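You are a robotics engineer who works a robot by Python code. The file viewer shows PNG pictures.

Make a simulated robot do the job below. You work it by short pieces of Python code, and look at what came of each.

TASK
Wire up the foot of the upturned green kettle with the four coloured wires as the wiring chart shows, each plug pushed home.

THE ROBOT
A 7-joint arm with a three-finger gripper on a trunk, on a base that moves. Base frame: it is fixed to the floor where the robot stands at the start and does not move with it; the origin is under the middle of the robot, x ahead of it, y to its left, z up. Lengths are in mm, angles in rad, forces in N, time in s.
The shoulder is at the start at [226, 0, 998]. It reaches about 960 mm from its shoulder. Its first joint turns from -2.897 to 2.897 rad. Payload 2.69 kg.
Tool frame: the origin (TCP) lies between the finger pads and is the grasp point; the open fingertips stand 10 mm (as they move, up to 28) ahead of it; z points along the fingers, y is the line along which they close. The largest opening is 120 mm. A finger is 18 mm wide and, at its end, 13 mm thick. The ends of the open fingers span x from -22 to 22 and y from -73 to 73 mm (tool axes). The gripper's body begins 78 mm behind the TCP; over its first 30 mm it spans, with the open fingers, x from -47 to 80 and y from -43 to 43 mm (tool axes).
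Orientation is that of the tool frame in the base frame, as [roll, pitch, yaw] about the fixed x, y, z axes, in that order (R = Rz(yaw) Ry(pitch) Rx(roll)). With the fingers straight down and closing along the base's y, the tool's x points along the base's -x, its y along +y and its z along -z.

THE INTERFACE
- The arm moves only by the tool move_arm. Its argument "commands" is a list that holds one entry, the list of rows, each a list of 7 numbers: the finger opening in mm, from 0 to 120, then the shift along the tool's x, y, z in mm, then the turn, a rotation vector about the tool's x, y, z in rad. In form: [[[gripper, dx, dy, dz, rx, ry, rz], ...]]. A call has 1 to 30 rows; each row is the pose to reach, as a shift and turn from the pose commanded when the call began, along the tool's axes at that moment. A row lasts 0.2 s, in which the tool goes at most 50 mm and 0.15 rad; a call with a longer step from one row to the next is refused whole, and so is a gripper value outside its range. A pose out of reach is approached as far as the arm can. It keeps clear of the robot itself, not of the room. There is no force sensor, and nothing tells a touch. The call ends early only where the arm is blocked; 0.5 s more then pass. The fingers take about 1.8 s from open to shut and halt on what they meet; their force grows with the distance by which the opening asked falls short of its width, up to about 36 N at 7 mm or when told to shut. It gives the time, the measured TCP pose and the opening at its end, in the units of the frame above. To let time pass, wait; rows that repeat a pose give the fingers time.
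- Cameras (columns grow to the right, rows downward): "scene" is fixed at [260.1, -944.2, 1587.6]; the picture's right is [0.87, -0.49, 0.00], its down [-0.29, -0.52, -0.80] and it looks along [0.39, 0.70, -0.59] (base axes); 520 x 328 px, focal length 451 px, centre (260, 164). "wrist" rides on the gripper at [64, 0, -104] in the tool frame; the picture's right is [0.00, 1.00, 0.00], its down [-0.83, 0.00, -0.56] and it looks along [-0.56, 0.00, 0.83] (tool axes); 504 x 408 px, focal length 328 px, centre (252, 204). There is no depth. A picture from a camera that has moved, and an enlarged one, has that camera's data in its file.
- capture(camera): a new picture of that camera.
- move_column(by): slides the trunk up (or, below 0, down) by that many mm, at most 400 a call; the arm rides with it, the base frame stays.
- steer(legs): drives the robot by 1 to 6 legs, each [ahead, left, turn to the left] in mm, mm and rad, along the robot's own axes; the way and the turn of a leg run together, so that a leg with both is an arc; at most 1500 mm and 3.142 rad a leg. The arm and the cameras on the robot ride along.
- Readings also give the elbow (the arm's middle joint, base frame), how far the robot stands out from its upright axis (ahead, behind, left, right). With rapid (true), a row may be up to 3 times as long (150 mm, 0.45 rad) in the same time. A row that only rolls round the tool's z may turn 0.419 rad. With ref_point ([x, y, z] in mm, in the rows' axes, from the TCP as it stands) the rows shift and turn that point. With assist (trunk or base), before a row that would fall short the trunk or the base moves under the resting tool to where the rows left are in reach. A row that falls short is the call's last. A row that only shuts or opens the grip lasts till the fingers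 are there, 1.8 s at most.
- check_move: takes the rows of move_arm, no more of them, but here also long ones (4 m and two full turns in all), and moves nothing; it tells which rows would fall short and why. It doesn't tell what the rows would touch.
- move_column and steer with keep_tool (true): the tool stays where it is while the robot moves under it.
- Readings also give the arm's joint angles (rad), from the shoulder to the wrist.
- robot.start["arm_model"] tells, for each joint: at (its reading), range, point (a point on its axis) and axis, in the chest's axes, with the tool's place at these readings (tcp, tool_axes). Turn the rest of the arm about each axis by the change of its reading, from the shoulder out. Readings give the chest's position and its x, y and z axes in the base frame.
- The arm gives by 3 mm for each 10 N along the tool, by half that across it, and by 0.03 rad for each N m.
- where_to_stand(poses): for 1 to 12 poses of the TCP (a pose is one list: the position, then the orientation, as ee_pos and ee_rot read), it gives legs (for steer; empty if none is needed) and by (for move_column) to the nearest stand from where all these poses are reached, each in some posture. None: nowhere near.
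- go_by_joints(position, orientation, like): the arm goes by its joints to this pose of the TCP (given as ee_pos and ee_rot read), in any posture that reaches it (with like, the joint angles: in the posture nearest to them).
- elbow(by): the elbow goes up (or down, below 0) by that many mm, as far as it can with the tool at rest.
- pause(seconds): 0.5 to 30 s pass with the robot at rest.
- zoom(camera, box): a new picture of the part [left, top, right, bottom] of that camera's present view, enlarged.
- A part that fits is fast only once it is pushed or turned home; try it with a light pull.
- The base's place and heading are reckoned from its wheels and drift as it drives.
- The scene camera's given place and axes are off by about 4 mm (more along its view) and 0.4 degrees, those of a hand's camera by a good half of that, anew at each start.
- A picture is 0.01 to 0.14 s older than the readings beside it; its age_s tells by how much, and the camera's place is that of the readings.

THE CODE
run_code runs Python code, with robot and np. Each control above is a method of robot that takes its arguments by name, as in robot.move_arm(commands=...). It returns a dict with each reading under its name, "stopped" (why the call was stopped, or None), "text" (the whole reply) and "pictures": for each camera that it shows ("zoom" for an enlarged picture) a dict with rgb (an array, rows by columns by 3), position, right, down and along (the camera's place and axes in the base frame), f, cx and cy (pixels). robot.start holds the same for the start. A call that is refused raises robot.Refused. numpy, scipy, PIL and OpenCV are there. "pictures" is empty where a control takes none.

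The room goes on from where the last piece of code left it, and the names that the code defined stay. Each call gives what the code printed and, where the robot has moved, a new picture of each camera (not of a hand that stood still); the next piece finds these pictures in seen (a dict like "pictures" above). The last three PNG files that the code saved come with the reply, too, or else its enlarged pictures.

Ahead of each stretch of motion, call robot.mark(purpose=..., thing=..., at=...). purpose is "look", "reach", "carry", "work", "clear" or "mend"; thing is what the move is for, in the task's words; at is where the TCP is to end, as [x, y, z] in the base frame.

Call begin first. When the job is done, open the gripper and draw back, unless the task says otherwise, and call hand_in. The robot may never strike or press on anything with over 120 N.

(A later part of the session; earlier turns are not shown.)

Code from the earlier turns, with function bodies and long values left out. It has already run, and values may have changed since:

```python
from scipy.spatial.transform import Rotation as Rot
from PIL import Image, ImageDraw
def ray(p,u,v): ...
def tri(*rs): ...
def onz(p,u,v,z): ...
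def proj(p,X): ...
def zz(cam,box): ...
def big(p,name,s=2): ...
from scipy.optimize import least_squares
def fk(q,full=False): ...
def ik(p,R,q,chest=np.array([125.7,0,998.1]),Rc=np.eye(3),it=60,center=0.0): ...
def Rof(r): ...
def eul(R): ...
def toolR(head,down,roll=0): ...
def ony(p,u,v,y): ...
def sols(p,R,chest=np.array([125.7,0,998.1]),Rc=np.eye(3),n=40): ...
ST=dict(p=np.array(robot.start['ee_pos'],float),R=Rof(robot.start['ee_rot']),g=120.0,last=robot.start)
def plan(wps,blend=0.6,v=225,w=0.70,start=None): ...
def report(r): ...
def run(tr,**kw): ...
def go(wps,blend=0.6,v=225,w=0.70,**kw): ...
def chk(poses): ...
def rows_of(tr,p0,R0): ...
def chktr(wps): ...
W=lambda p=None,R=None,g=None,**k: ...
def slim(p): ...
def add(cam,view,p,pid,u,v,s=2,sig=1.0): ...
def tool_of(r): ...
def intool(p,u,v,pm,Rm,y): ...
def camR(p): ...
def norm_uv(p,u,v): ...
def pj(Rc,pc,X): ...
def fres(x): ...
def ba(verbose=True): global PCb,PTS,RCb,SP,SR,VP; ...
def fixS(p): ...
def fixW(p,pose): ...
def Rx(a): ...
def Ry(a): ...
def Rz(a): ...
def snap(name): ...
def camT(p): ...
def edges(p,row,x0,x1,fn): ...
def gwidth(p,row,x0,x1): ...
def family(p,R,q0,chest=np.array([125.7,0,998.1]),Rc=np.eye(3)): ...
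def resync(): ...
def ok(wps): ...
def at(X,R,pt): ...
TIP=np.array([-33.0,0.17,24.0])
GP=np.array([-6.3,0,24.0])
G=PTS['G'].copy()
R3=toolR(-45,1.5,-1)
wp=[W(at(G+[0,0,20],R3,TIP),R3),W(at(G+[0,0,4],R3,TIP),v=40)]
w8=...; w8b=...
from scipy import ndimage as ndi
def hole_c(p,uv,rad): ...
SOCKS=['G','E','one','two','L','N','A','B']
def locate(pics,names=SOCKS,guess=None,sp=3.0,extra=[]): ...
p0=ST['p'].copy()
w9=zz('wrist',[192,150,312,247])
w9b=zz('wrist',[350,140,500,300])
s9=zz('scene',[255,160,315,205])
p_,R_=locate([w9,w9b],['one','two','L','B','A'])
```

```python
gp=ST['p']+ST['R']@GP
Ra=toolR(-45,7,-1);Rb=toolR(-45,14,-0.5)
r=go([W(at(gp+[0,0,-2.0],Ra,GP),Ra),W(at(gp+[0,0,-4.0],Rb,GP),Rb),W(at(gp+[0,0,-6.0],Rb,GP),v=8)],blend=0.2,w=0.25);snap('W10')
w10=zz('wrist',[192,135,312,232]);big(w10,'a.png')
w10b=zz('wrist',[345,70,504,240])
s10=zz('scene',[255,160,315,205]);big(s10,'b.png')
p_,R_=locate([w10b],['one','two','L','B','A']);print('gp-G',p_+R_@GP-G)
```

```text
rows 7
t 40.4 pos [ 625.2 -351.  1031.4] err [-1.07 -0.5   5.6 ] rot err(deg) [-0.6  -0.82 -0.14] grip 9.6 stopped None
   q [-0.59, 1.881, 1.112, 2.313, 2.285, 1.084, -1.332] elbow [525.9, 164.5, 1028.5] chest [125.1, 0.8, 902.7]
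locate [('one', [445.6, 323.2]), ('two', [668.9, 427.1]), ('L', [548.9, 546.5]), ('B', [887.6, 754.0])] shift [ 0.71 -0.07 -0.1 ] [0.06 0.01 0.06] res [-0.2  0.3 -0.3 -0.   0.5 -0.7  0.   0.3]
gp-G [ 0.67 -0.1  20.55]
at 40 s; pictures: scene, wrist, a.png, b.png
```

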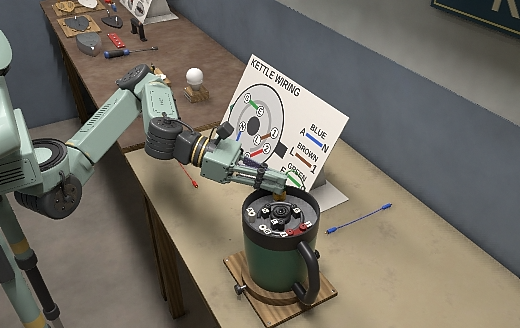

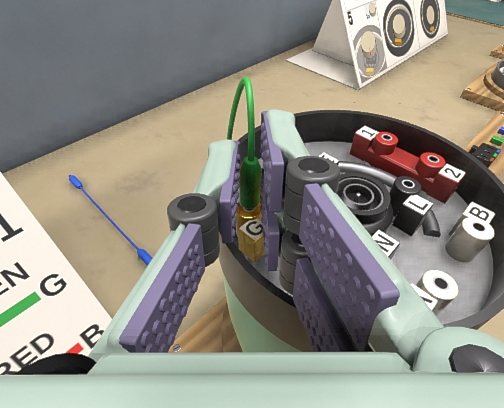

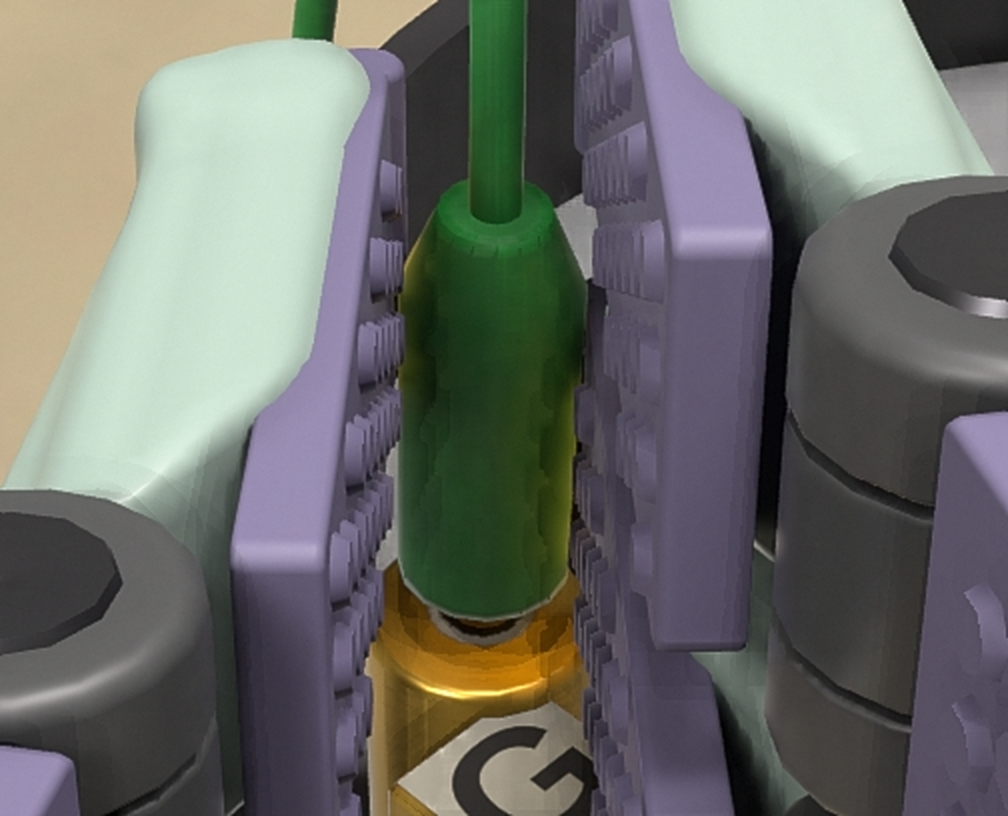

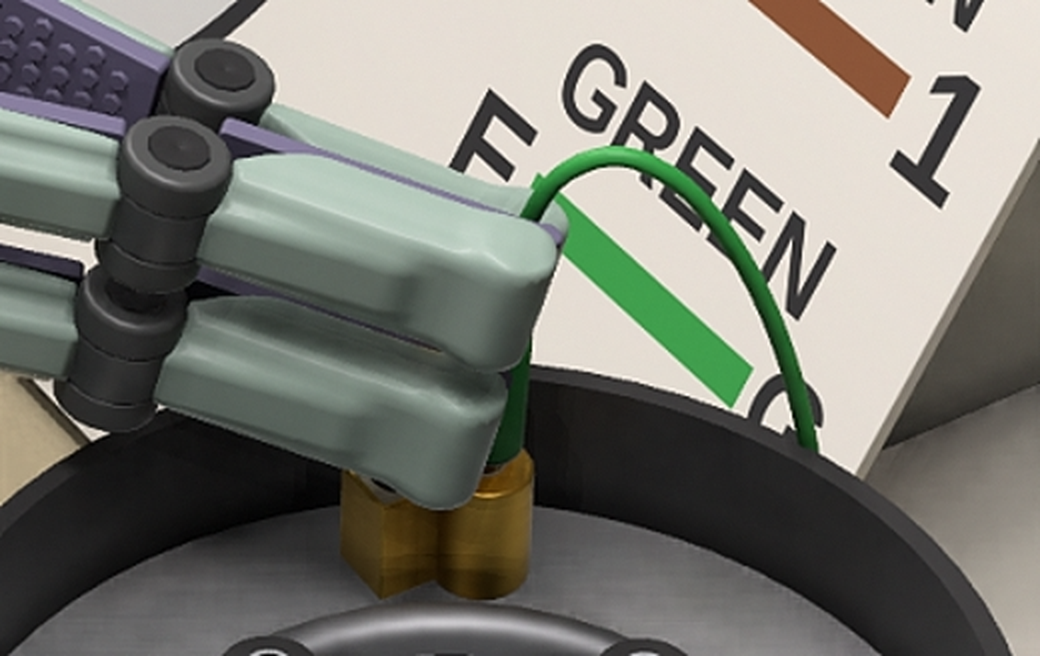

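```python
gp=ST['p']+ST['R']@GP
Rb=toolR(-45,11.5,-0.8)
r=go([W(at(gp+[-0.3,0.3,0],Rb,GP),Rb,T=0.4)],blend=0.2,w=0.25);snap('W11')
w11=zz('wrist',[192,135,312,232]);big(w11,'a.png')
w11b=zz('wrist',[345,80,504,250])
s11=zz('scene',[255,160,315,205]);big(s11,'b.png')
p_,R_=locate([w11b],['one','two','L','B','A']);print('gp-G',p_+R_@GP-G)
```

```text
rows 3
t 41.2 pos [ 624.  -349.1 1028.1] err [-1.64  0.73  3.26] rot err(deg) [-0.28 -0.32 -0.09] grip 9.6 stopped None
   q [-0.592, 1.857, 1.124, 2.337, 2.347, 1.087, -1.36] elbow [524.7, 165.0, 1019.8] chest [125.2, 0.8, 902.6]
locate [('one', [443.5, 281.1]), ('two', [667.7, 381.5]), ('L', [550.0, 495.1]), ('B', [893.2, 697.4])] shift [ 1.12 -0.99  0.8 ] [0.06 0.01 0.06] res [-0.1  0.3 -0.4  0.1  0.4 -0.8  0.1  0.3]
gp-G [ 0.11  0.59 18.9 ]
at 41 s; pictures: scene, wrist, a.png, b.png
```

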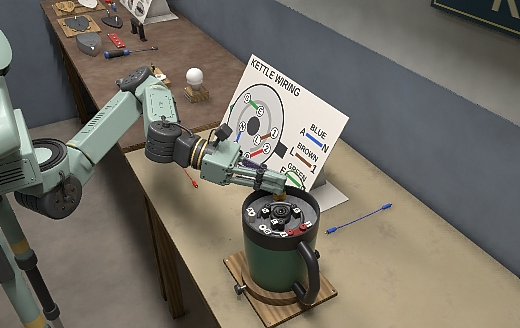

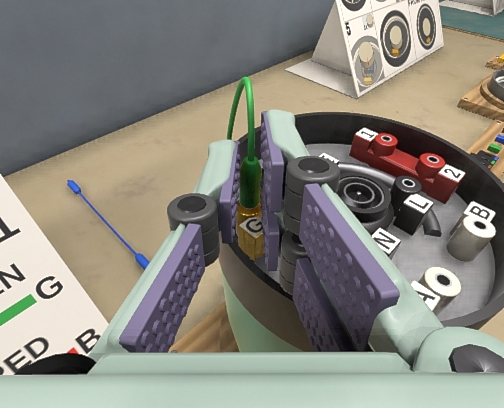

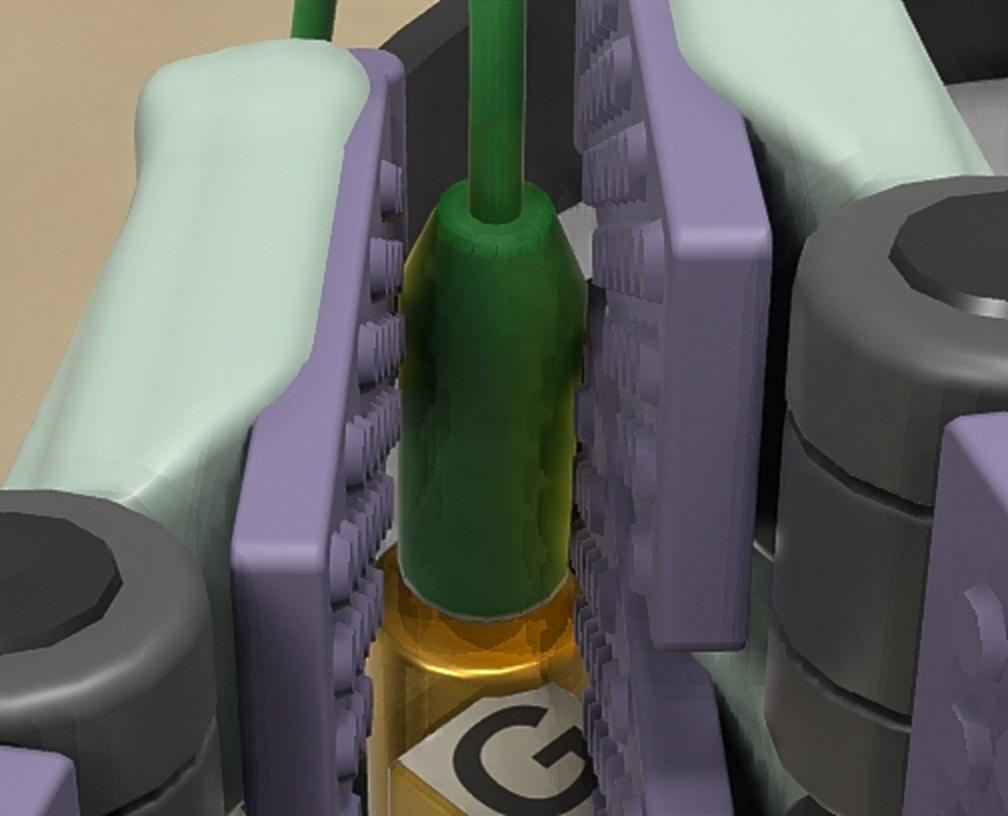

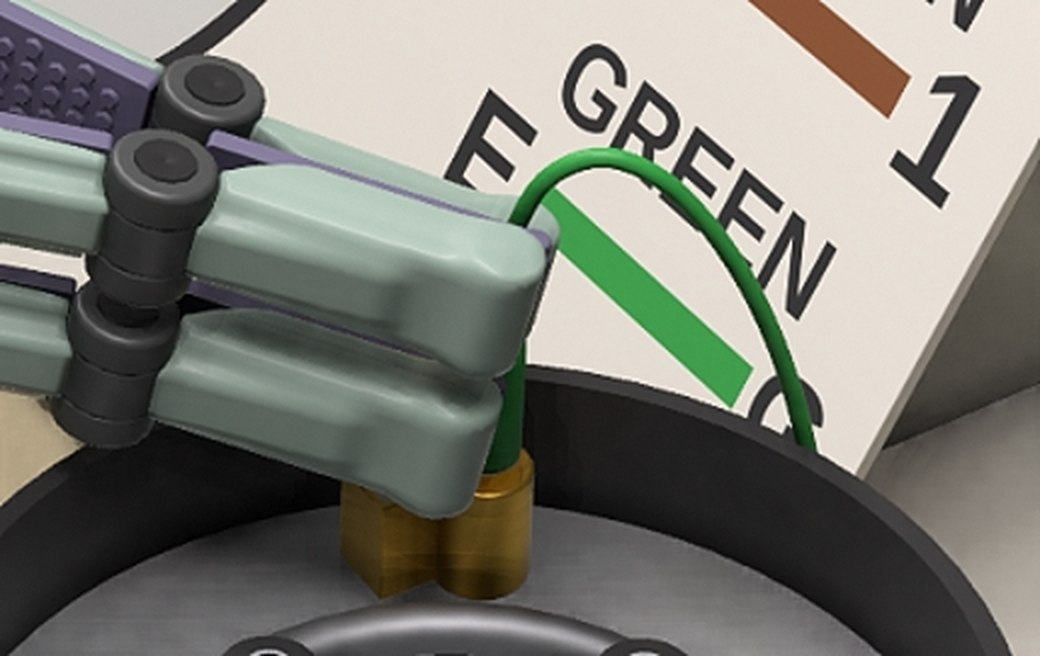

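```python
r=go([W(ST['p']+[0,0,-3.0],v=8)],blend=0.2);snap('W12')
w12=zz('wrist',[192,135,312,232]);big(w12,'a.png')
w12b=zz('wrist',[345,80,504,250])
s12=zz('scene',[255,160,315,205]);big(s12,'b.png')
p_,R_=locate([w12b],['one','two','L','B','A']);print('gp-G',p_+R_@GP-G)
```

```text
rows 3
t 41.9 pos [ 625.3 -349.7 1027.3] err [-0.34  0.13  5.46] rot err(deg) [-0.22 -0.29 -0.09] grip 9.6 stopped None
   q [-0.59, 1.854, 1.129, 2.34, 2.358, 1.087, -1.363] elbow [526.6, 165.8, 1015.9] chest [125.1, 0.8, 902.6]
locate [('one', [448.5, 266.5]), ('two', [675.1, 366.0]), ('L', [557.7, 479.1]), ('B', [906.1, 680.6])] shift [-0.06 -0.3  -0.56] [ 0.   -0.08 -0.04] res [ 0.1  0.  -0.2 -0.   0.3 -0.5 -0.2  0.5]
gp-G [ 0.21  0.66 16.75]
at 42 s; pictures: scene, wrist, a.png, b.png
```

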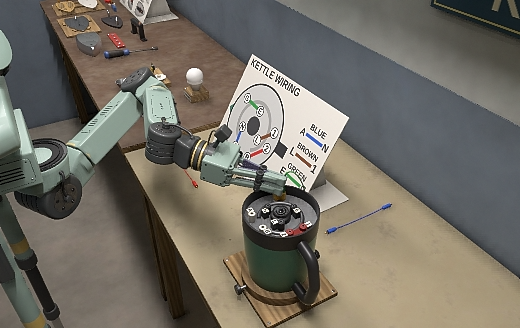

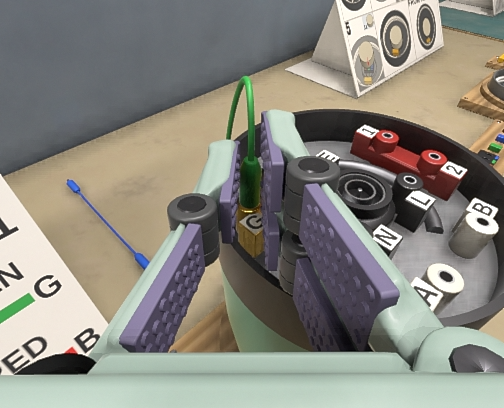

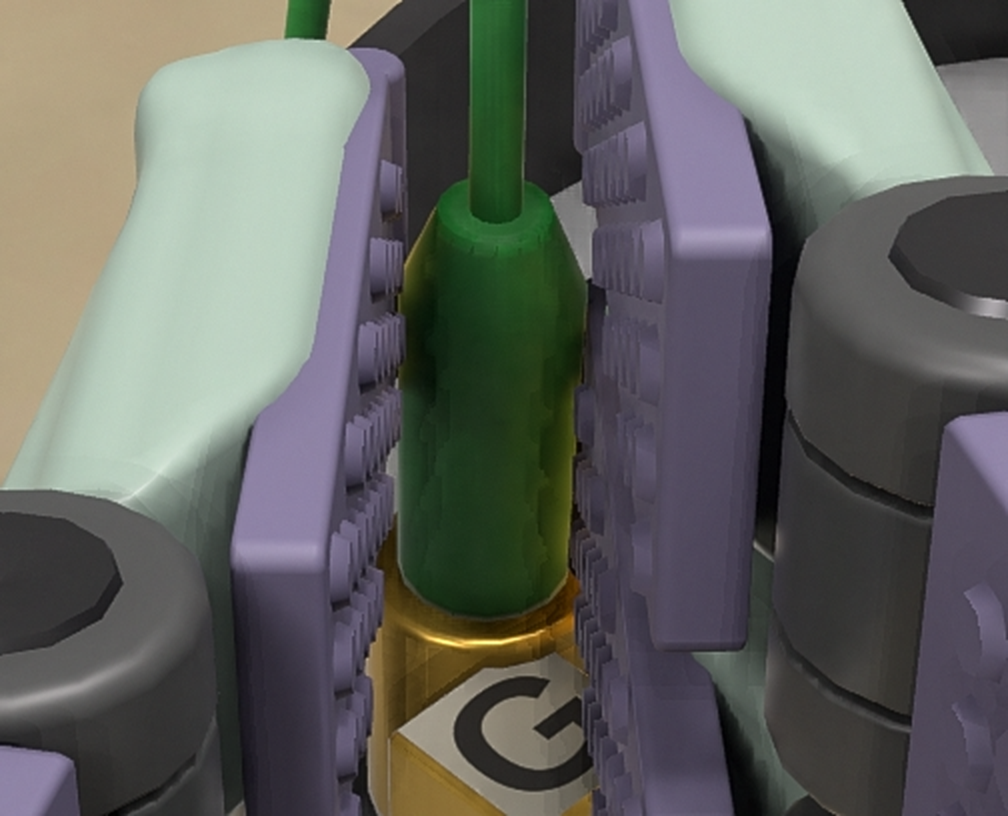

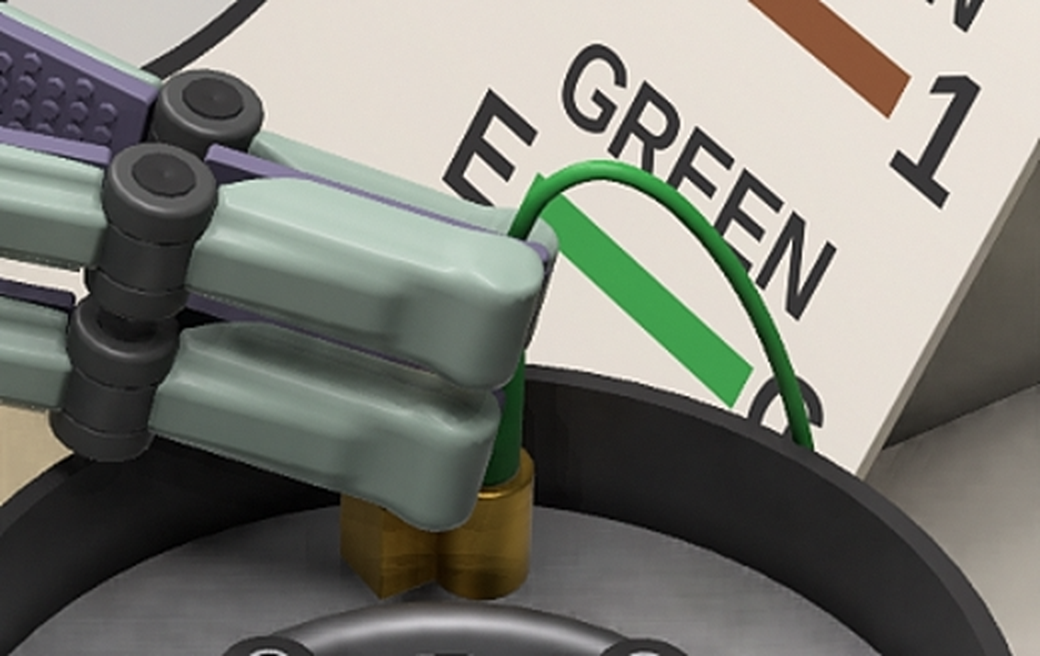

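```python
r=go([W(ST['p']+[0,0,-1.5],v=8)],blend=0.2);snap('W13')
w13=zz('wrist',[192,135,312,232]);big(w13,'a.png')
w13b=zz('wrist',[345,80,504,250])
s13=zz('scene',[255,160,315,205]);big(s13,'b.png')
p_,R_=locate([w13b],['one','two','L','B','A']);print('gp-G',p_+R_@GP-G)
```

```text
rows 2
t 42.4 pos [ 625.2 -349.7 1027.2] err [-0.44  0.13  6.86] rot err(deg) [-0.39 -0.45 -0.21] grip 9.6 stopped None
   q [-0.59, 1.85, 1.131, 2.342, 2.363, 1.089, -1.365] elbow [526.6, 165.8, 1015.9] chest [125.2, 0.8, 902.7]
!! t: 42.4
ee_pos: [625.2, -349.7, 1027.2]
ee_rot: [3.073, -1.38, -0.719]
gripper_width: 9.6
joint angles: [-0.59, 1.85, 1.131, 2.342, 2.363, 1.089, -1.365]
elbow: [526.6, 165.8, 1015.9]
joints allow a turn about the tool's z of: [4.538, -2.618]
trunk travel left (down, up): [-479.0, 134.0]
robot x, y, heading: [2.3, -0.5, 0.001]
stands out: [657.0, 306.0, 306.0, 385.0]
chest position: [125.2, 0.8, 902.7]
chest axes: [[1.0, 0.0015, 0.0006], [-0.0015, 1.0, -0.0004], [-0.0006, 0.0004, 1.0]]
locate [('one', [448.2, 267.7]), ('two', [674.4, 366.7]), ('L', [557.5, 479.4]), ('B', [906.4, 680.3])] shift [ 0.07 -0.18 -0.51] [ 0.03 -0.03  0.02] res [-0.2  0.1 -0.1  0.   0.5 -0.5 -0.1  0.3]
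gp-G [ 0.25  0.73 16.76]
at 42 s; pictures: scene, wrist, a.png, b.png
```

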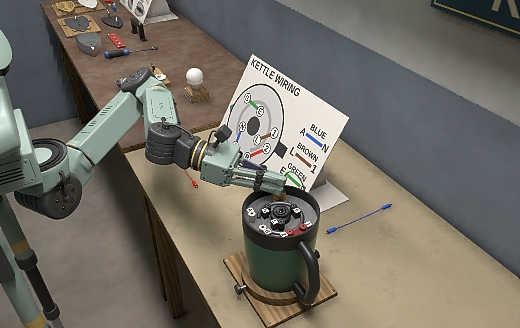

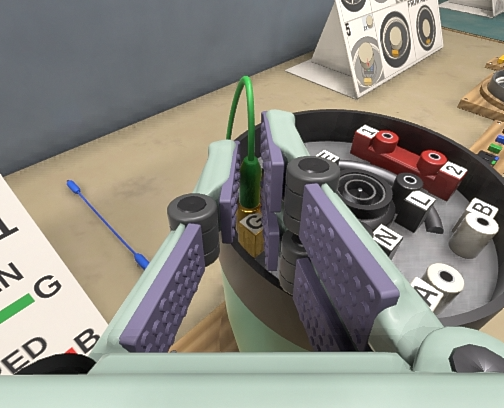

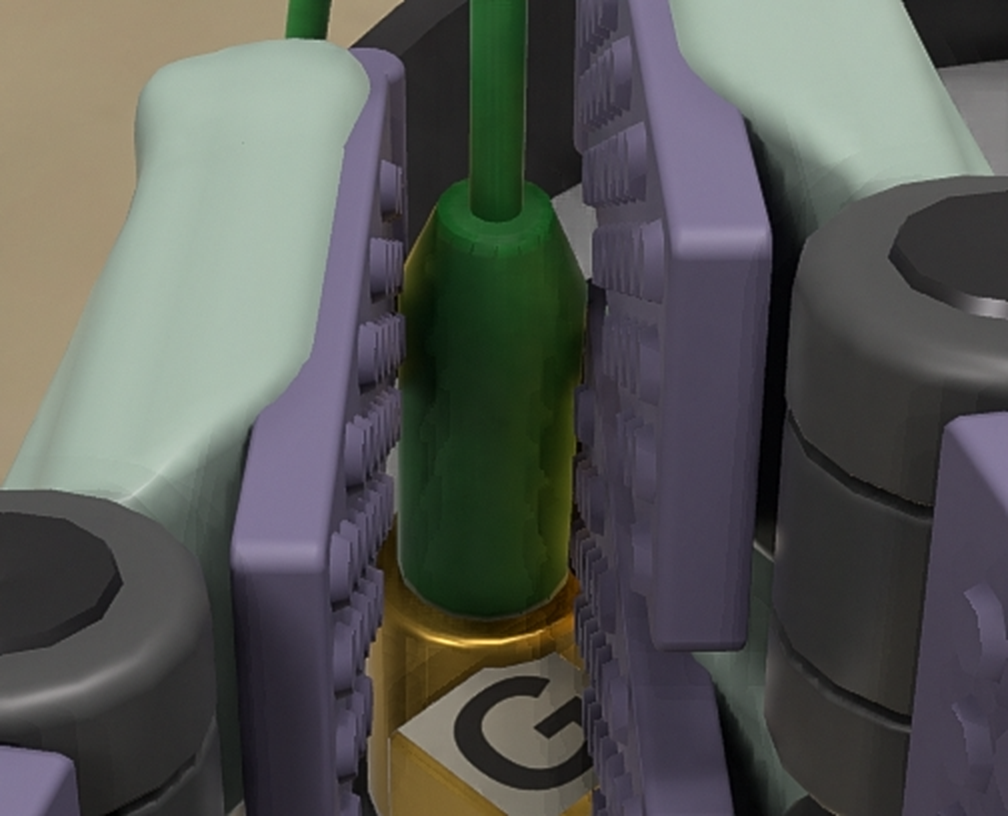

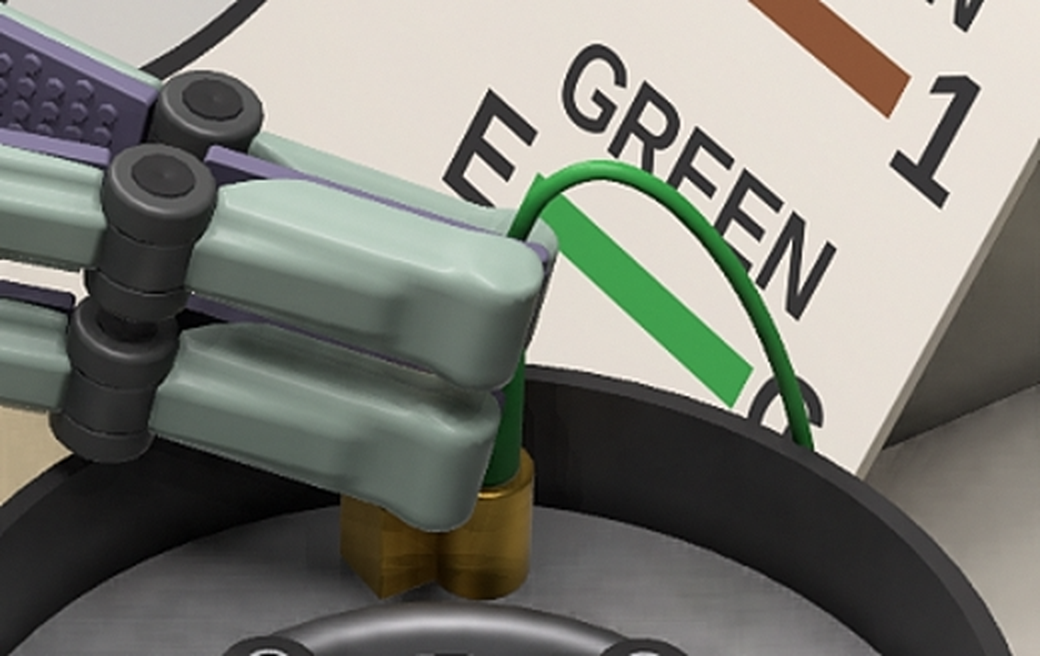

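```python
robot.mark(purpose='work',thing='light pull on the green plug in G',at=list(ST['p']+[0,0,6.3]))
r=go([W(ST['p']+[0,0,6.3],v=20)],blend=0.2);snap('W14')
w14=zz('wrist',[192,135,312,232]);big(w14,'a.png')
w14b=zz('wrist',[345,80,504,250])
p_,R_=locate([w14b],['one','two','L','B','A']);print('gp-G',p_+R_@GP-G)
```

```text
rows 3
t 43.2 pos [ 625.5 -349.7 1027.4] err [-0.14  0.13  0.76] rot err(deg) [-0.1  -0.01 -0.31] grip 9.6 stopped None
   q [-0.593, 1.854, 1.122, 2.337, 2.34, 1.086, -1.354] elbow [528.0, 165.1, 1018.2] chest [125.5, 0.4, 902.3]
locate [('one', [448.1, 263.5]), ('two', [674.4, 363.9]), ('L', [557.1, 477.6]), ('B', [904.0, 679.9])] shift [-0.05 -0.22 -0.57] [ 0.05 -0.02  0.04] res [ 0.   0.2 -0.5 -0.   0.5 -0.6  0.   0.4]
gp-G [ 0.33  0.73 16.7 ]
at 43 s; pictures: scene, wrist, a.png
```

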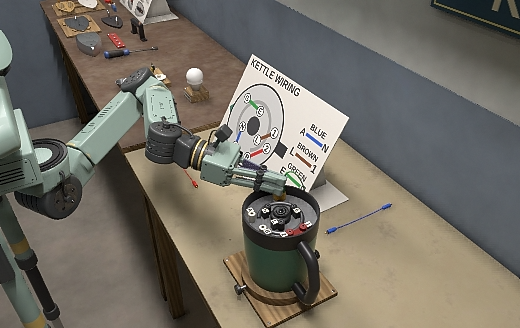

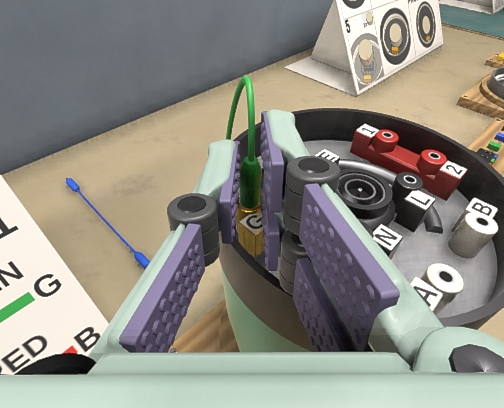

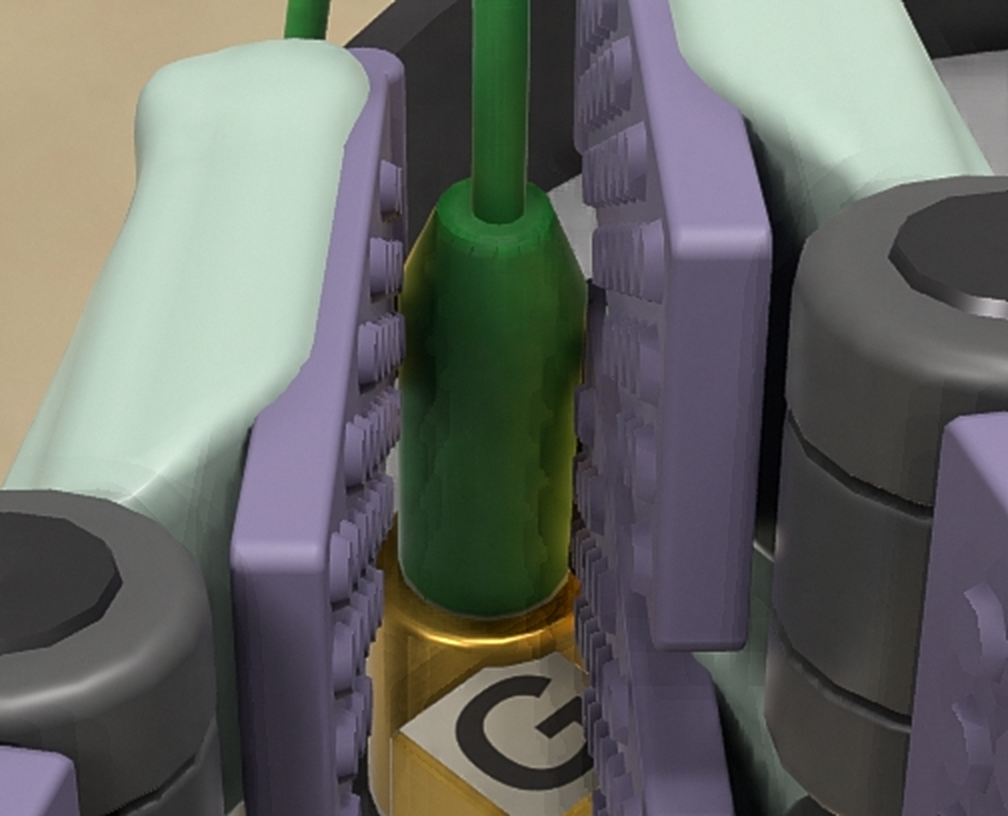

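```python
SL=np.array([0,0,22.])
robot.mark(purpose='clear',thing='green plug in G',at=list(ST['p']+[-12,12,12]))
p0,R0=ST['p'].copy(),ST['R'].copy()
Ra=toolR(-58,28);Rb=toolR(-88,45)
wp=[W(p0-R0[:,2]*16+[0,0,10],g=26,v=80),W(at([658,-322,1045],Ra,SL),Ra,30),W(at([694,-335,1028],Rb,SL),Rb,34)]
if ok(wp):
    r=run([(p0+[0,0,-0.8],R0,22)])
    robot.mark(purpose='reach',thing='free plug of the green wire',at=[690,-370,955])
    r=go(wp,v=150,w=0.6,blend=0.4);snap('W15')
    s15=zz('scene',[255,150,335,215]);big(s15,'a.png')
    w15=zz('wrist',[170,40,420,242]);big(w15,'b.png')
```

```text
10 every row is in reach
t 44.0 pos [ 626.1 -348.9 1026. ] err [0.46 0.93 0.16] rot err(deg) [-0.03  0.07 -0.31] grip 21.4 stopped None
   q [-0.593, 1.854, 1.124, 2.335, 2.339, 1.086, -1.353] elbow [528.0, 165.1, 1018.2] chest [125.5, 0.6, 902.6]
rows 12
t 47.0 pos [ 692.7 -319.8 1044.8] err [-0.76 -0.35  1.24] rot err(deg) [0.19 0.07 0.04] grip 33.9 stopped None
   q [-0.419, 1.82, 1.002, 1.496, 1.101, 1.388, 0.267] elbow [550.9, 113.3, 1012.2] chest [125.5, 0.6, 902.5]
at 47 s; pictures: scene, wrist, a.png, b.png
```

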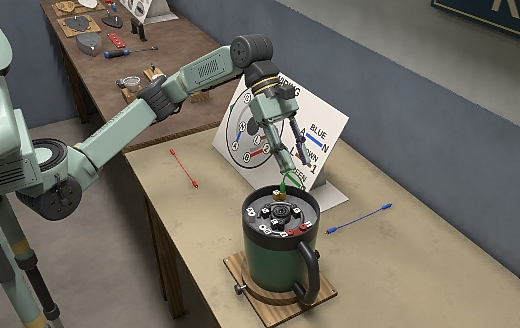

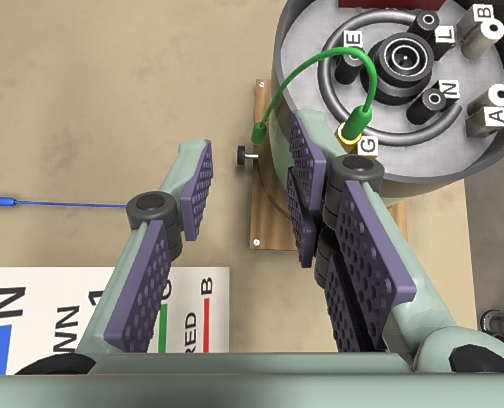

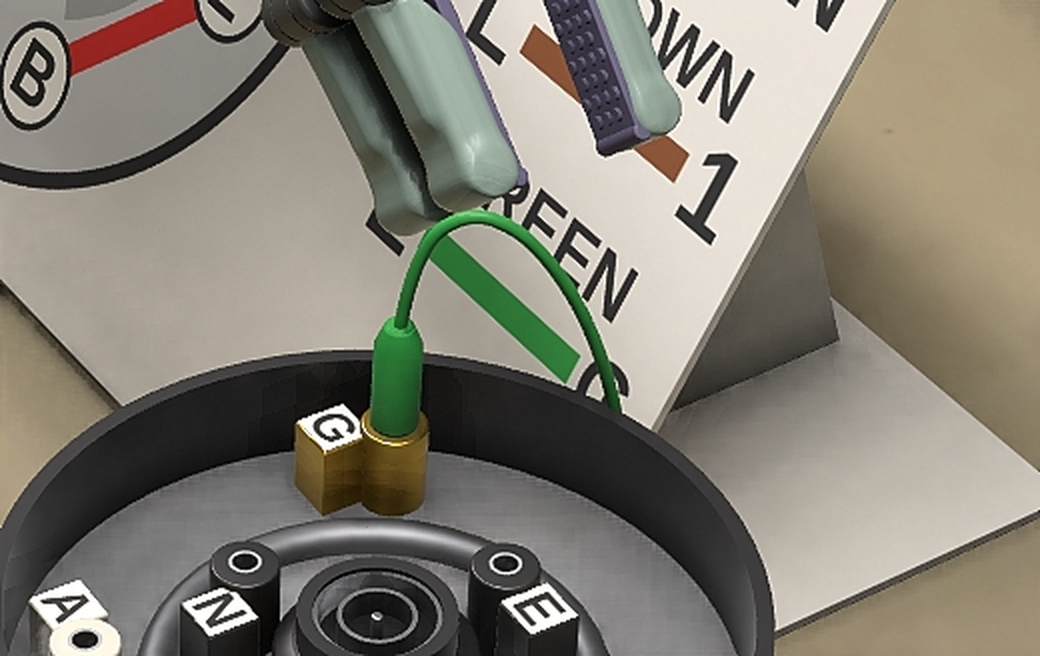

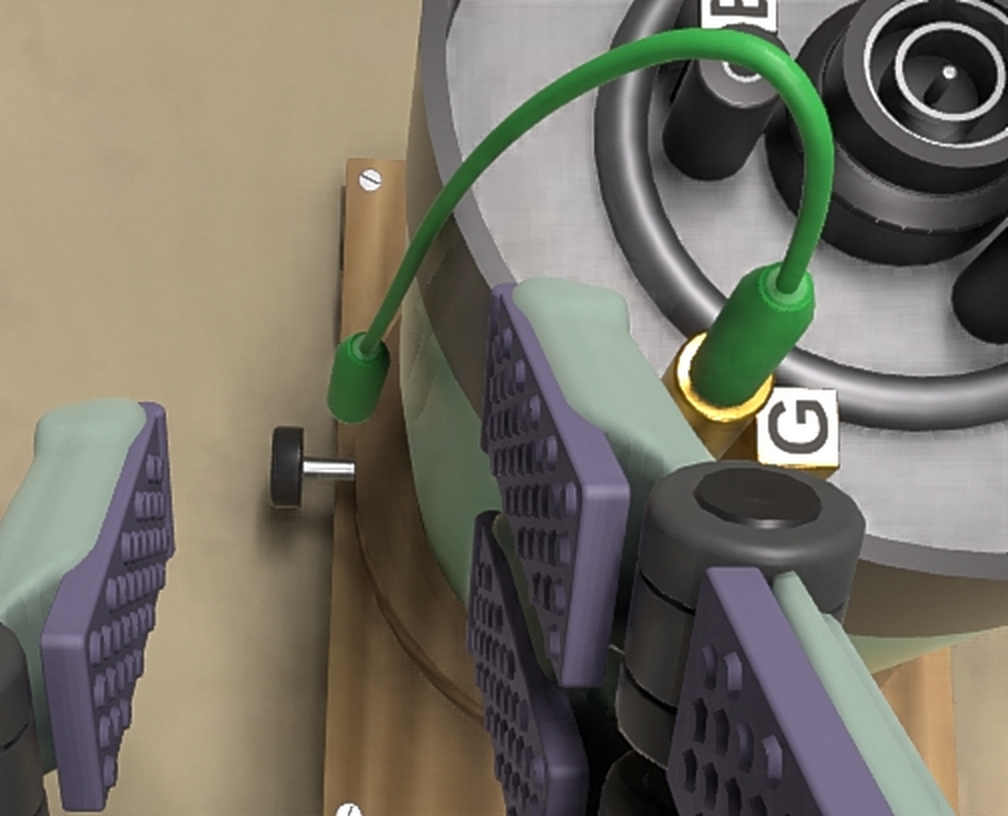

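```python
from scipy.spatial import ConvexHull
PROF=[(0,4.75),(0.3,5.0),(20,5.0),(25,3.0)]
def plug_pts(F,a,n=72):
    a=a/np.linalg.norm(a);u=np.cross(a,[0.3,0.5,0.81]);u/=np.linalg.norm(u);v=np.cross(a,u);t=np.linspace(0,2*np.pi,n,endpoint=False)
    return np.vstack([F+a*s+r*(np.outer(np.cos(t),u)+np.outer(np.sin(t),v)) for s,r in PROF])
def projN(p,X):
    r=X-p['position'];z=r@p['along'];return np.c_[p['cx']+p['f']*(r@p['right'])/z,p['cy']+p['f']*(r@p['down'])/z]
def hull(p,F,a):
    P=projN(p,plug_pts(F,a));h=ConvexHull(P);return P[h.vertices],h.equations
def samples(V,step=2.0):
    out=[];V2=np.roll(V,-1,0);L=np.linalg.norm(V2-V,axis=1);c=np.r_[0,np.cumsum(L)]
    for s in np.arange(0,c[-1],step):
        i=np.searchsorted(c,s,side='right')-1;d=(V2[i]-V[i])/L[i];out.append((V[i]+d*(s-c[i]),np.array([d[1],-d[0]])))
    return out
def colmask(im,col):
    r,g,b=[im[...,i] for i in range(3)];s=r+g+b+20
    return {'green':(g-np.maximum(r,b))/s,'blue':(b-np.maximum(r,g))/s,'red':(r-np.maximum(g,b))/s,'brown':(r-np.maximum(g,b))/s}[col]
def fitplug(pics,F,a,col,prior=[],win=(6,3,2),name='fit.png',keep=None,sa=0.5):
    """F centre of the face (pin side), a axis toward the cable; pics already in the wanted frame"""
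    F=np.array(F,float);a=np.array(a,float);a/=np.linalg.norm(a);F0,a0=F.copy(),a.copy()
    ims=[ndi.gaussian_filter(p['rgb'].astype(float),(0.6,0.6,0)) for p in pics]
    for wn in win:
        E=[]
        for j,(p,im) in enumerate(zip(pics,ims)):
            V,_=hull(p,F,a);pts=[];t=np.arange(-wn-1.5,wn+1.51,0.25);cm=colmask(im,col)
            for x,n in samples(V):
                if keep and not keep(j,x*2): continue
                xy=x[None]+t[:,None]*n[None]-0.5
                if xy.min()<1 or xy[:,0].max()>im.shape[1]-2 or xy[:,1].max()>im.shape[0]-2: continue
                c=np.array([ndi.map_coordinates(im[...,k],[xy[:,1],xy[:,0]],order=1) for k in range(3)]).T
                m=ndi.map_coordinates(cm,[xy[:,1],xy[:,0]],order=1)
                g=np.linalg.norm(c[8:]-c[:-8],axis=1);dm=m[:-8]-m[8:];sc=g*np.clip(dm,0,None)
                i=int(np.argmax(sc))
                if g[i]<10 or dm[i]<0.03: continue
                lo,hi=max(0,i-4),min(len(g),i+5);w_=np.clip(g[lo:hi]-0.6*g[i],0,None)
                pts.append(x+n*(t[4:-4][lo:hi]@w_/w_.sum()))
            E.append(np.array(pts).reshape(-1,2))
        u=np.cross(a,[0.3,0.5,0.81]);u/=np.linalg.norm(u);v=np.cross(a,u)
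        def res(x):
            F_=F+x[:3];a_=a+u*x[3]+v*x[4];a_/=np.linalg.norm(a_);e=[]
            for p,pt in zip(pics,E):
                if len(pt): eq=hull(p,F_,a_)[1];e.append((pt@eq[:,:2].T+eq[:,2]).max(1)/0.4)
            e.append((a_-a0)/sa);e.append((F_-F0)/50)
            for fn in prior:e.append(np.atleast_1d(fn(F_,a_)))
            return np.concatenate(e)
        r=least_squares(res,np.zeros(5),loss='cauchy',x_scale=[1,1,1,.05,.05],diff_step=None)
        F=F+r.x[:3];a=a+u*r.x[3]+v*r.x[4];a/=np.linalg.norm(a)
    outs=[]
    for p,pt in zip(pics,E):
        im=Image.fromarray(p['rgb']).resize((p['rgb'].shape[1]*2,p['rgb'].shape[0]*2),Image.LANCZOS);d=ImageDraw.Draw(im)
        V=hull(p,F,a)[0]*2;d.line([tuple(x) for x in V]+[tuple(V[0])],fill=(255,0,255))
        for x in pt*2:d.point(tuple(x),fill=(255,255,0))
        T=projN(p,np.array([F-a*9.6,F]))*2;d.line([tuple(x) for x in T],fill=(0,255,255))
        c=V.mean(0);s=int(max(np.ptp(V,axis=0))*0.8+20);outs.append(im.crop((int(c[0]-s),int(c[1]-s),int(c[0]+s),int(c[1]+s))).resize((500,500),Image.LANCZOS))
    o=Image.new('RGB',(500*len(outs),500))
    for i,x in enumerate(outs):o.paste(x,(500*i,0))
    o.save(name)
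    sd=np.sqrt(np.diag(np.linalg.pinv(r.jac.T@r.jac)))
    print('face',F,'axis',a.round(3).tolist(),'tip',F-a*9.6,'n',[len(e) for e in E],'med',np.median(np.abs(r.fun)).round(2),'sd',sd[:3],np.degrees(sd[3:]))
    return F,a
def along(p,u,v,z): return onz(p,u/2,v/2,z)
w15k=zz('wrist',[330,0,504,141])
pose=locate([w15k],['L','N','B','A'])
w15p=zz('wrist',[217,98,301,166]);big(w15p,'a.png')
q=fixW(w15p,pose)
print(tri(ray(q,252,204),ray(q,252,205))[0] if 0 else '')
for z in(915,925,935):print(onz(fixW(w15,pose),354/2,395/2,z))
Fg,ag=fitplug([q],onz(fixW(w15,pose),354/2,395/2,925),[-0.05,0.03,1],'green')
# the seated plug as a check of the model
Fs,as_=fitplug([fixW(w15,pose),fixS(s15)],G,[0,0,1],'green',name='b.png');print(Fs-G)
```

```text
locate [('L', [571.5, 112.0]), ('N', [606.9, 571.2]), ('B', [948.4, 161.5])] shift [ 1.39 -0.81  0.98] [-0.04 -0.04 -0.06] res [ 0.2 -0.3 -0.1  0.1 -0.   0.2]

[ 690.16 -396.2   915.  ]
[ 690.26 -392.05  925.  ]
[ 690.35 -387.91  935.  ]
face [ 690.56 -392.23  922.37] axis [-0.076, 0.019, 0.997] tip [ 691.3  -392.41  912.8 ] n [173] med 0.41 sd [0.01 0.12 0.32] [0.06 0.11]
face [ 640.96 -366.38  998.35] axis [0.009, -0.012, 1.0] tip [ 640.87 -366.27  988.75] n [96, 75] med 0.63 sd [0.05 0.06 0.05] [0.19 0.18]
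[ 0.22  0.15 -0.84]
at 47 s; pictures: a.png, fit.png, b.png
```

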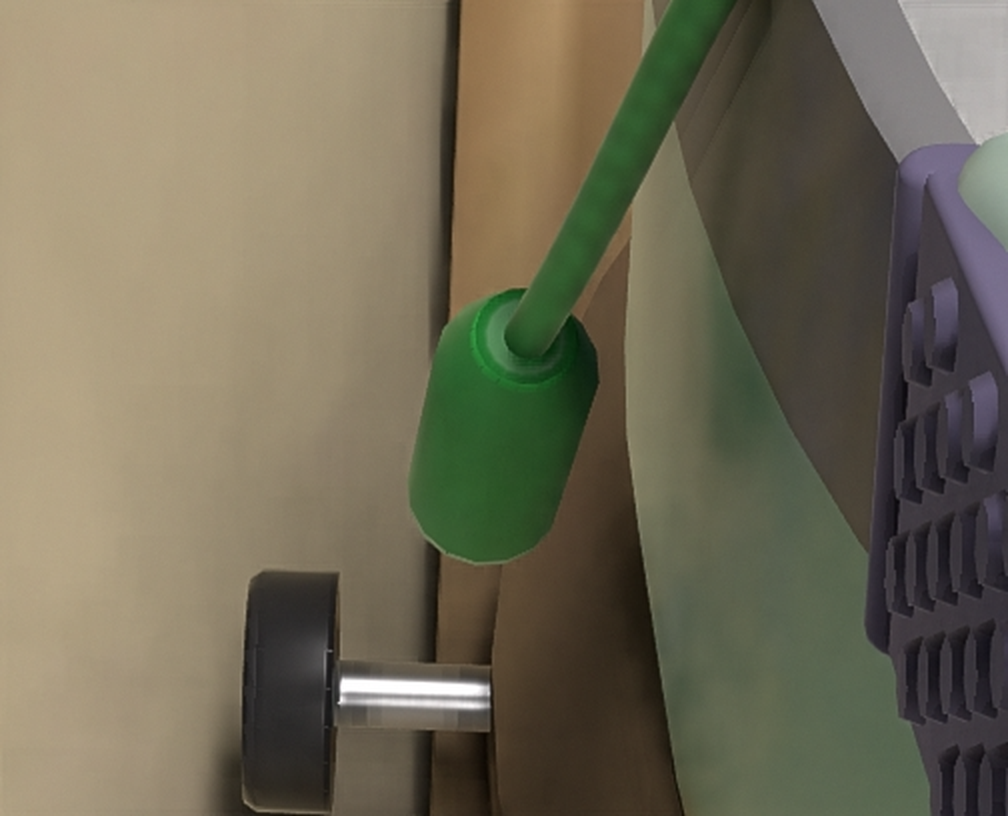

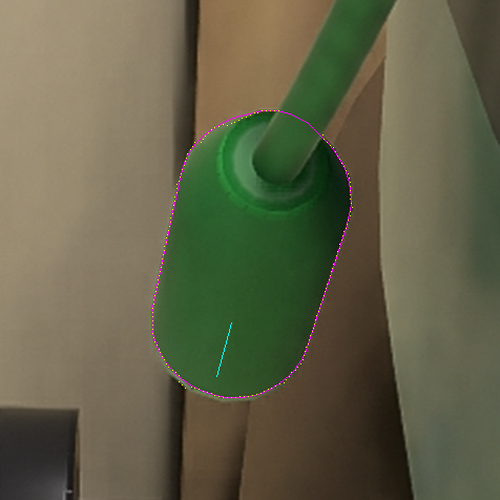

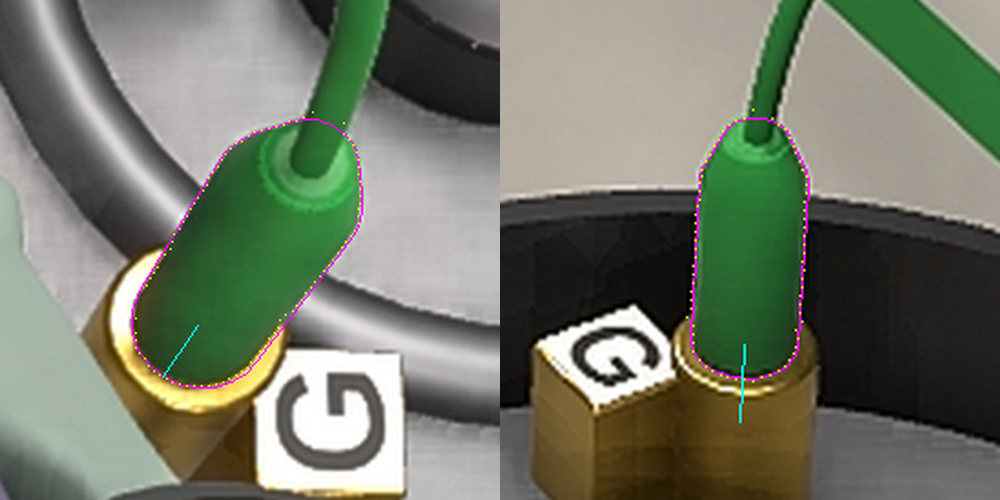

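```python
from scipy.interpolate import splprep,splev
def curve(pts,n=200):
    pts=np.array(pts,float)/2;tck,_=splprep(pts.T,s=0,k=min(3,len(pts)-1));return np.array(splev(np.linspace(0,1,n),tck)).T
def trace(pa,ca,pb,cb,n=12):
    A=curve(ca,n);B=curve(cb,300);out=[]
    for i,x in enumerate(A):
        ra=ray(pa,*x);c=[tri(ra,ray(pb,*y)) for y in B];e=np.array([t[1][0] for t in c])
        loc=[j for j in range(len(e)) if (j==0 or e[j]<=e[j-1]) and (j==len(e)-1 or e[j]<e[j+1]) and e[j]<1]
        print(i,[(c[j][0].round(1).tolist(),e[j]) for j in loc])
trace(fixS(s15),[(402,322),(412,275),(435,232),(475,215),(520,232),(565,285),(598,350),(615,410)],fixW(w15,pose),[(790,285),(815,210),(815,125),(775,60),(710,42),(620,60),(530,115),(455,190),(405,275),(370,345)])
print(PTS['c'])
```

```text
0 [([640.7, -368.0, 1025.5], np.float64(0.0))]
1 [([642.3, -367.7, 1033.3], np.float64(0.01))]
2 [([644.2, -368.2, 1041.6], np.float64(0.03))]
3 [([647.4, -371.1, 1049.0], np.float64(0.04))]
4 [([652.5, -375.1, 1052.3], np.float64(0.02))]
5 [([658.1, -378.5, 1049.7], np.float64(0.02))]
6 [([663.0, -381.3, 1044.0], np.float64(0.04))]
7 [([667.0, -383.5, 1036.8], np.float64(0.0))]
8 [([670.7, -385.1, 1028.7], np.float64(0.02))]
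9 [([674.1, -386.4, 1020.2], np.float64(0.02)), ([688.7, -367.5, 1000.9], np.float64(0.49))]
10 [([676.6, -387.8, 1011.6], np.float64(0.0)), ([680.1, -383.8, 1007.4], np.float64(0.41)), ([680.9, -382.8, 1006.3], np.float64(0.43)), ([687.2, -373.7, 997.0], np.float64(0.0))]
11 [([677.4, -390.4, 1004.1], np.float64(0.0)), ([679.8, -387.5, 1001.1], np.float64(0.22)), ([680.6, -386.5, 1000.0], np.float64(0.24)), ([685.0, -380.1, 993.4], np.float64(0.01))]
[ 608.03 -413.05  998.56]
at 47 s; pictures: none, as the robot has not moved
```

```python
def fam2(p,R,q0,chest,Rc=np.eye(3),dz=(-150,150)):
    q,e=ik(p,R,q0,chest,Rc,it=150)
    if e>1e-3: print('  no ik',q,e);return
    out=[]
    for sg in(-1,1):
        qq=q.copy()
        for k in range(60):
            pp,RR,pts,axs=fk(qq,True);J=np.vstack([np.cross(axs,pp-pts).T/300,axs.T]);n=np.linalg.svd(J)[2][-1]
            dzn=fk(qq+n*1e-3,True)[2][3][2]-pts[3][2];n*=np.sign(dzn)*sg
            q2,e=ik(p,R,qq+n*0.04,chest,Rc,it=20)
            if e>1e-3 or np.abs(q2-qq).max()<0.005 or (fk(q2,True)[2][3][2]-pts[3][2])*sg<=0: break
            qq=q2;out.append((Rc@fk(qq,True)[2][3]+chest,qq))
    out.sort(key=lambda t:t[0][2]);last=-1e9
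    for e,q in out:
        if e[2]-last>55 and e[2]>850: print('   elbow',e,q);last=e[2]
qn=np.array(ST['last']['joint angles']);qn[6]-=2.9
for ch in([125.5,0.6,902.5],[125.5,0.6,1000]):
  for nm,X,h,d in(('hook',[680,-388,1018],-100,45),('grip',[702,-385,938],-92,45),('E',[637,-413,1015],-125,45)):
    R=toolR(h,d,180);print(ch[2],nm);fam2(at(X,R,SL),R,qn,np.array(ch))
```

```text
902.5 hook
   elbow [578.21 -78.75 889.98] [ 0.19  1.44  0.3   1.34  1.8   2.01 -2.76]
   elbow [584.23  15.65 946.58] [-0.11  1.62  0.76  1.34  1.35  1.66 -2.76]
   elbow [ 568.03   58.65 1003.31] [-0.26  1.8   1.04  1.34  1.05  1.44 -2.68]
   elbow [ 541.58   78.28 1060.35] [-0.34  2.    1.27  1.34  0.76  1.28 -2.55]
902.5 grip
   elbow [583.72   5.91 852.43] [-0.07  1.35  0.65  1.53  1.65  1.7  -2.86]
   elbow [581.91  62.13 909.1 ] [-0.25  1.53  0.93  1.53  1.39  1.46 -2.85]
   elbow [567.01  96.09 974.  ] [-0.36  1.73  1.17  1.53  1.14  1.23 -2.78]
   elbow [ 546.91  107.6  1029.4 ] [-0.42  1.91  1.35  1.53  0.9   1.08 -2.67]
   elbow [ 518.23  102.97 1088.76] [-0.45  2.11  1.55  1.53  0.59  0.94 -2.5 ]
902.5 E
   elbow [575.48 -87.07 928.68] [ 0.2   1.56  0.48  1.1   1.47  2.   -2.44]
   elbow [577.02 -21.34 985.03] [-0.02  1.74  0.93  1.1   1.02  1.73 -2.34]
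   elbow [ 559.83    6.89 1040.51] [-0.12  1.93  1.26  1.1   0.68  1.57 -2.2 ]
   elbow [ 531.06   12.31 1095.77] [-0.15  2.14  1.58  1.1   0.33  1.47 -2.02]
1000 hook
   elbow [563.11 -78.57 897.  ] [ 0.2   1.19  0.28  1.54  1.9   2.01 -2.71]
   elbow [583.48  21.6  952.36] [-0.13  1.37  0.75  1.54  1.51  1.65 -2.76]
   elbow [ 580.55   69.25 1009.36] [-0.27  1.54  1.01  1.54  1.27  1.42 -2.72]
   elbow [ 568.71   94.75 1064.84] [-0.36  1.72  1.2   1.54  1.05  1.25 -2.64]
   elbow [ 550.12  105.   1120.75] [-0.41  1.89  1.38  1.54  0.82  1.1  -2.52]
   elbow [ 525.32  100.32 1176.14] [-0.43  2.08  1.57  1.54  0.53  0.98 -2.35]
1000 grip
   elbow [555.1  -15.05 851.75] [-0.01  1.06  0.55  1.66  1.88  1.77 -2.77]
   elbow [570.97  55.66 907.92] [-0.24  1.25  0.9   1.66  1.62  1.49 -2.82]
   elbow [573.01  95.83 967.9 ] [-0.36  1.44  1.13  1.66  1.41  1.27 -2.81]
   elbow [ 567.59  115.83 1023.65] [-0.42  1.61  1.3   1.66  1.23  1.1  -2.76]
   elbow [ 556.69  122.69 1079.15] [-0.45  1.78  1.46  1.66  1.02  0.94 -2.67]
   elbow [ 538.97  115.9  1138.93] [-0.46  1.97  1.63  1.66  0.74  0.79 -2.51]
1000 E
   elbow [570.97 -83.77 933.75] [ 0.2   1.3   0.43  1.32  1.6   2.01 -2.42]
   elbow [586.94 -10.5  990.32] [-0.04  1.48  0.87  1.32  1.22  1.71 -2.37]
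   elbow [ 583.6    24.08 1045.51] [-0.15  1.66  1.14  1.32  0.95  1.53 -2.27]
   elbow [ 570.63   40.06 1100.93] [-0.21  1.84  1.38  1.32  0.69  1.39 -2.14]
   elbow [ 548.29   39.44 1158.61] [-0.23  2.03  1.63  1.32  0.4   1.29 -1.97]
at 47 s; pictures: none, as the robot has not moved
```

```python
off=pose[0]-ST['p'];print('true-cmd',off);ST['p']=pose[0].copy()
Ra=toolR(-93,45,-90);Rb=toolR(-98,45,-179.9)
wp=[W(at([694,-338,1030],Ra,SL),Ra,30),W(at([686,-358,1026],Rb,SL),Rb,28),W(at([682,-386,1018.5],Rb,SL),v=50)]
tr=plan(wp,blend=0.4,w=0.72);print(len(tr))
if ok(wp):
    r=run(tr);snap('W16')
    s16=zz('scene',[255,150,335,215]);big(s16,'a.png')
    w16=zz('wrist',[130,100,380,302]);big(w16,'b.png')
```

```text
true-cmd [ 0.64 -1.16  2.22]
26
26 every row is in reach
t 52.5 pos [ 683.6 -369.7 1031.9] err [-0.57  0.9  -2.16] rot err(deg) [-0.1  -0.06 -0.14] grip 29.3 stopped None
   q [-0.354, 1.97, 1.241, 1.377, 0.812, 1.267, -2.599] elbow [542.9, 86.1, 1054.4] chest [125.5, 0.6, 902.8]
at 53 s; pictures: scene, wrist, a.png, b.png
```

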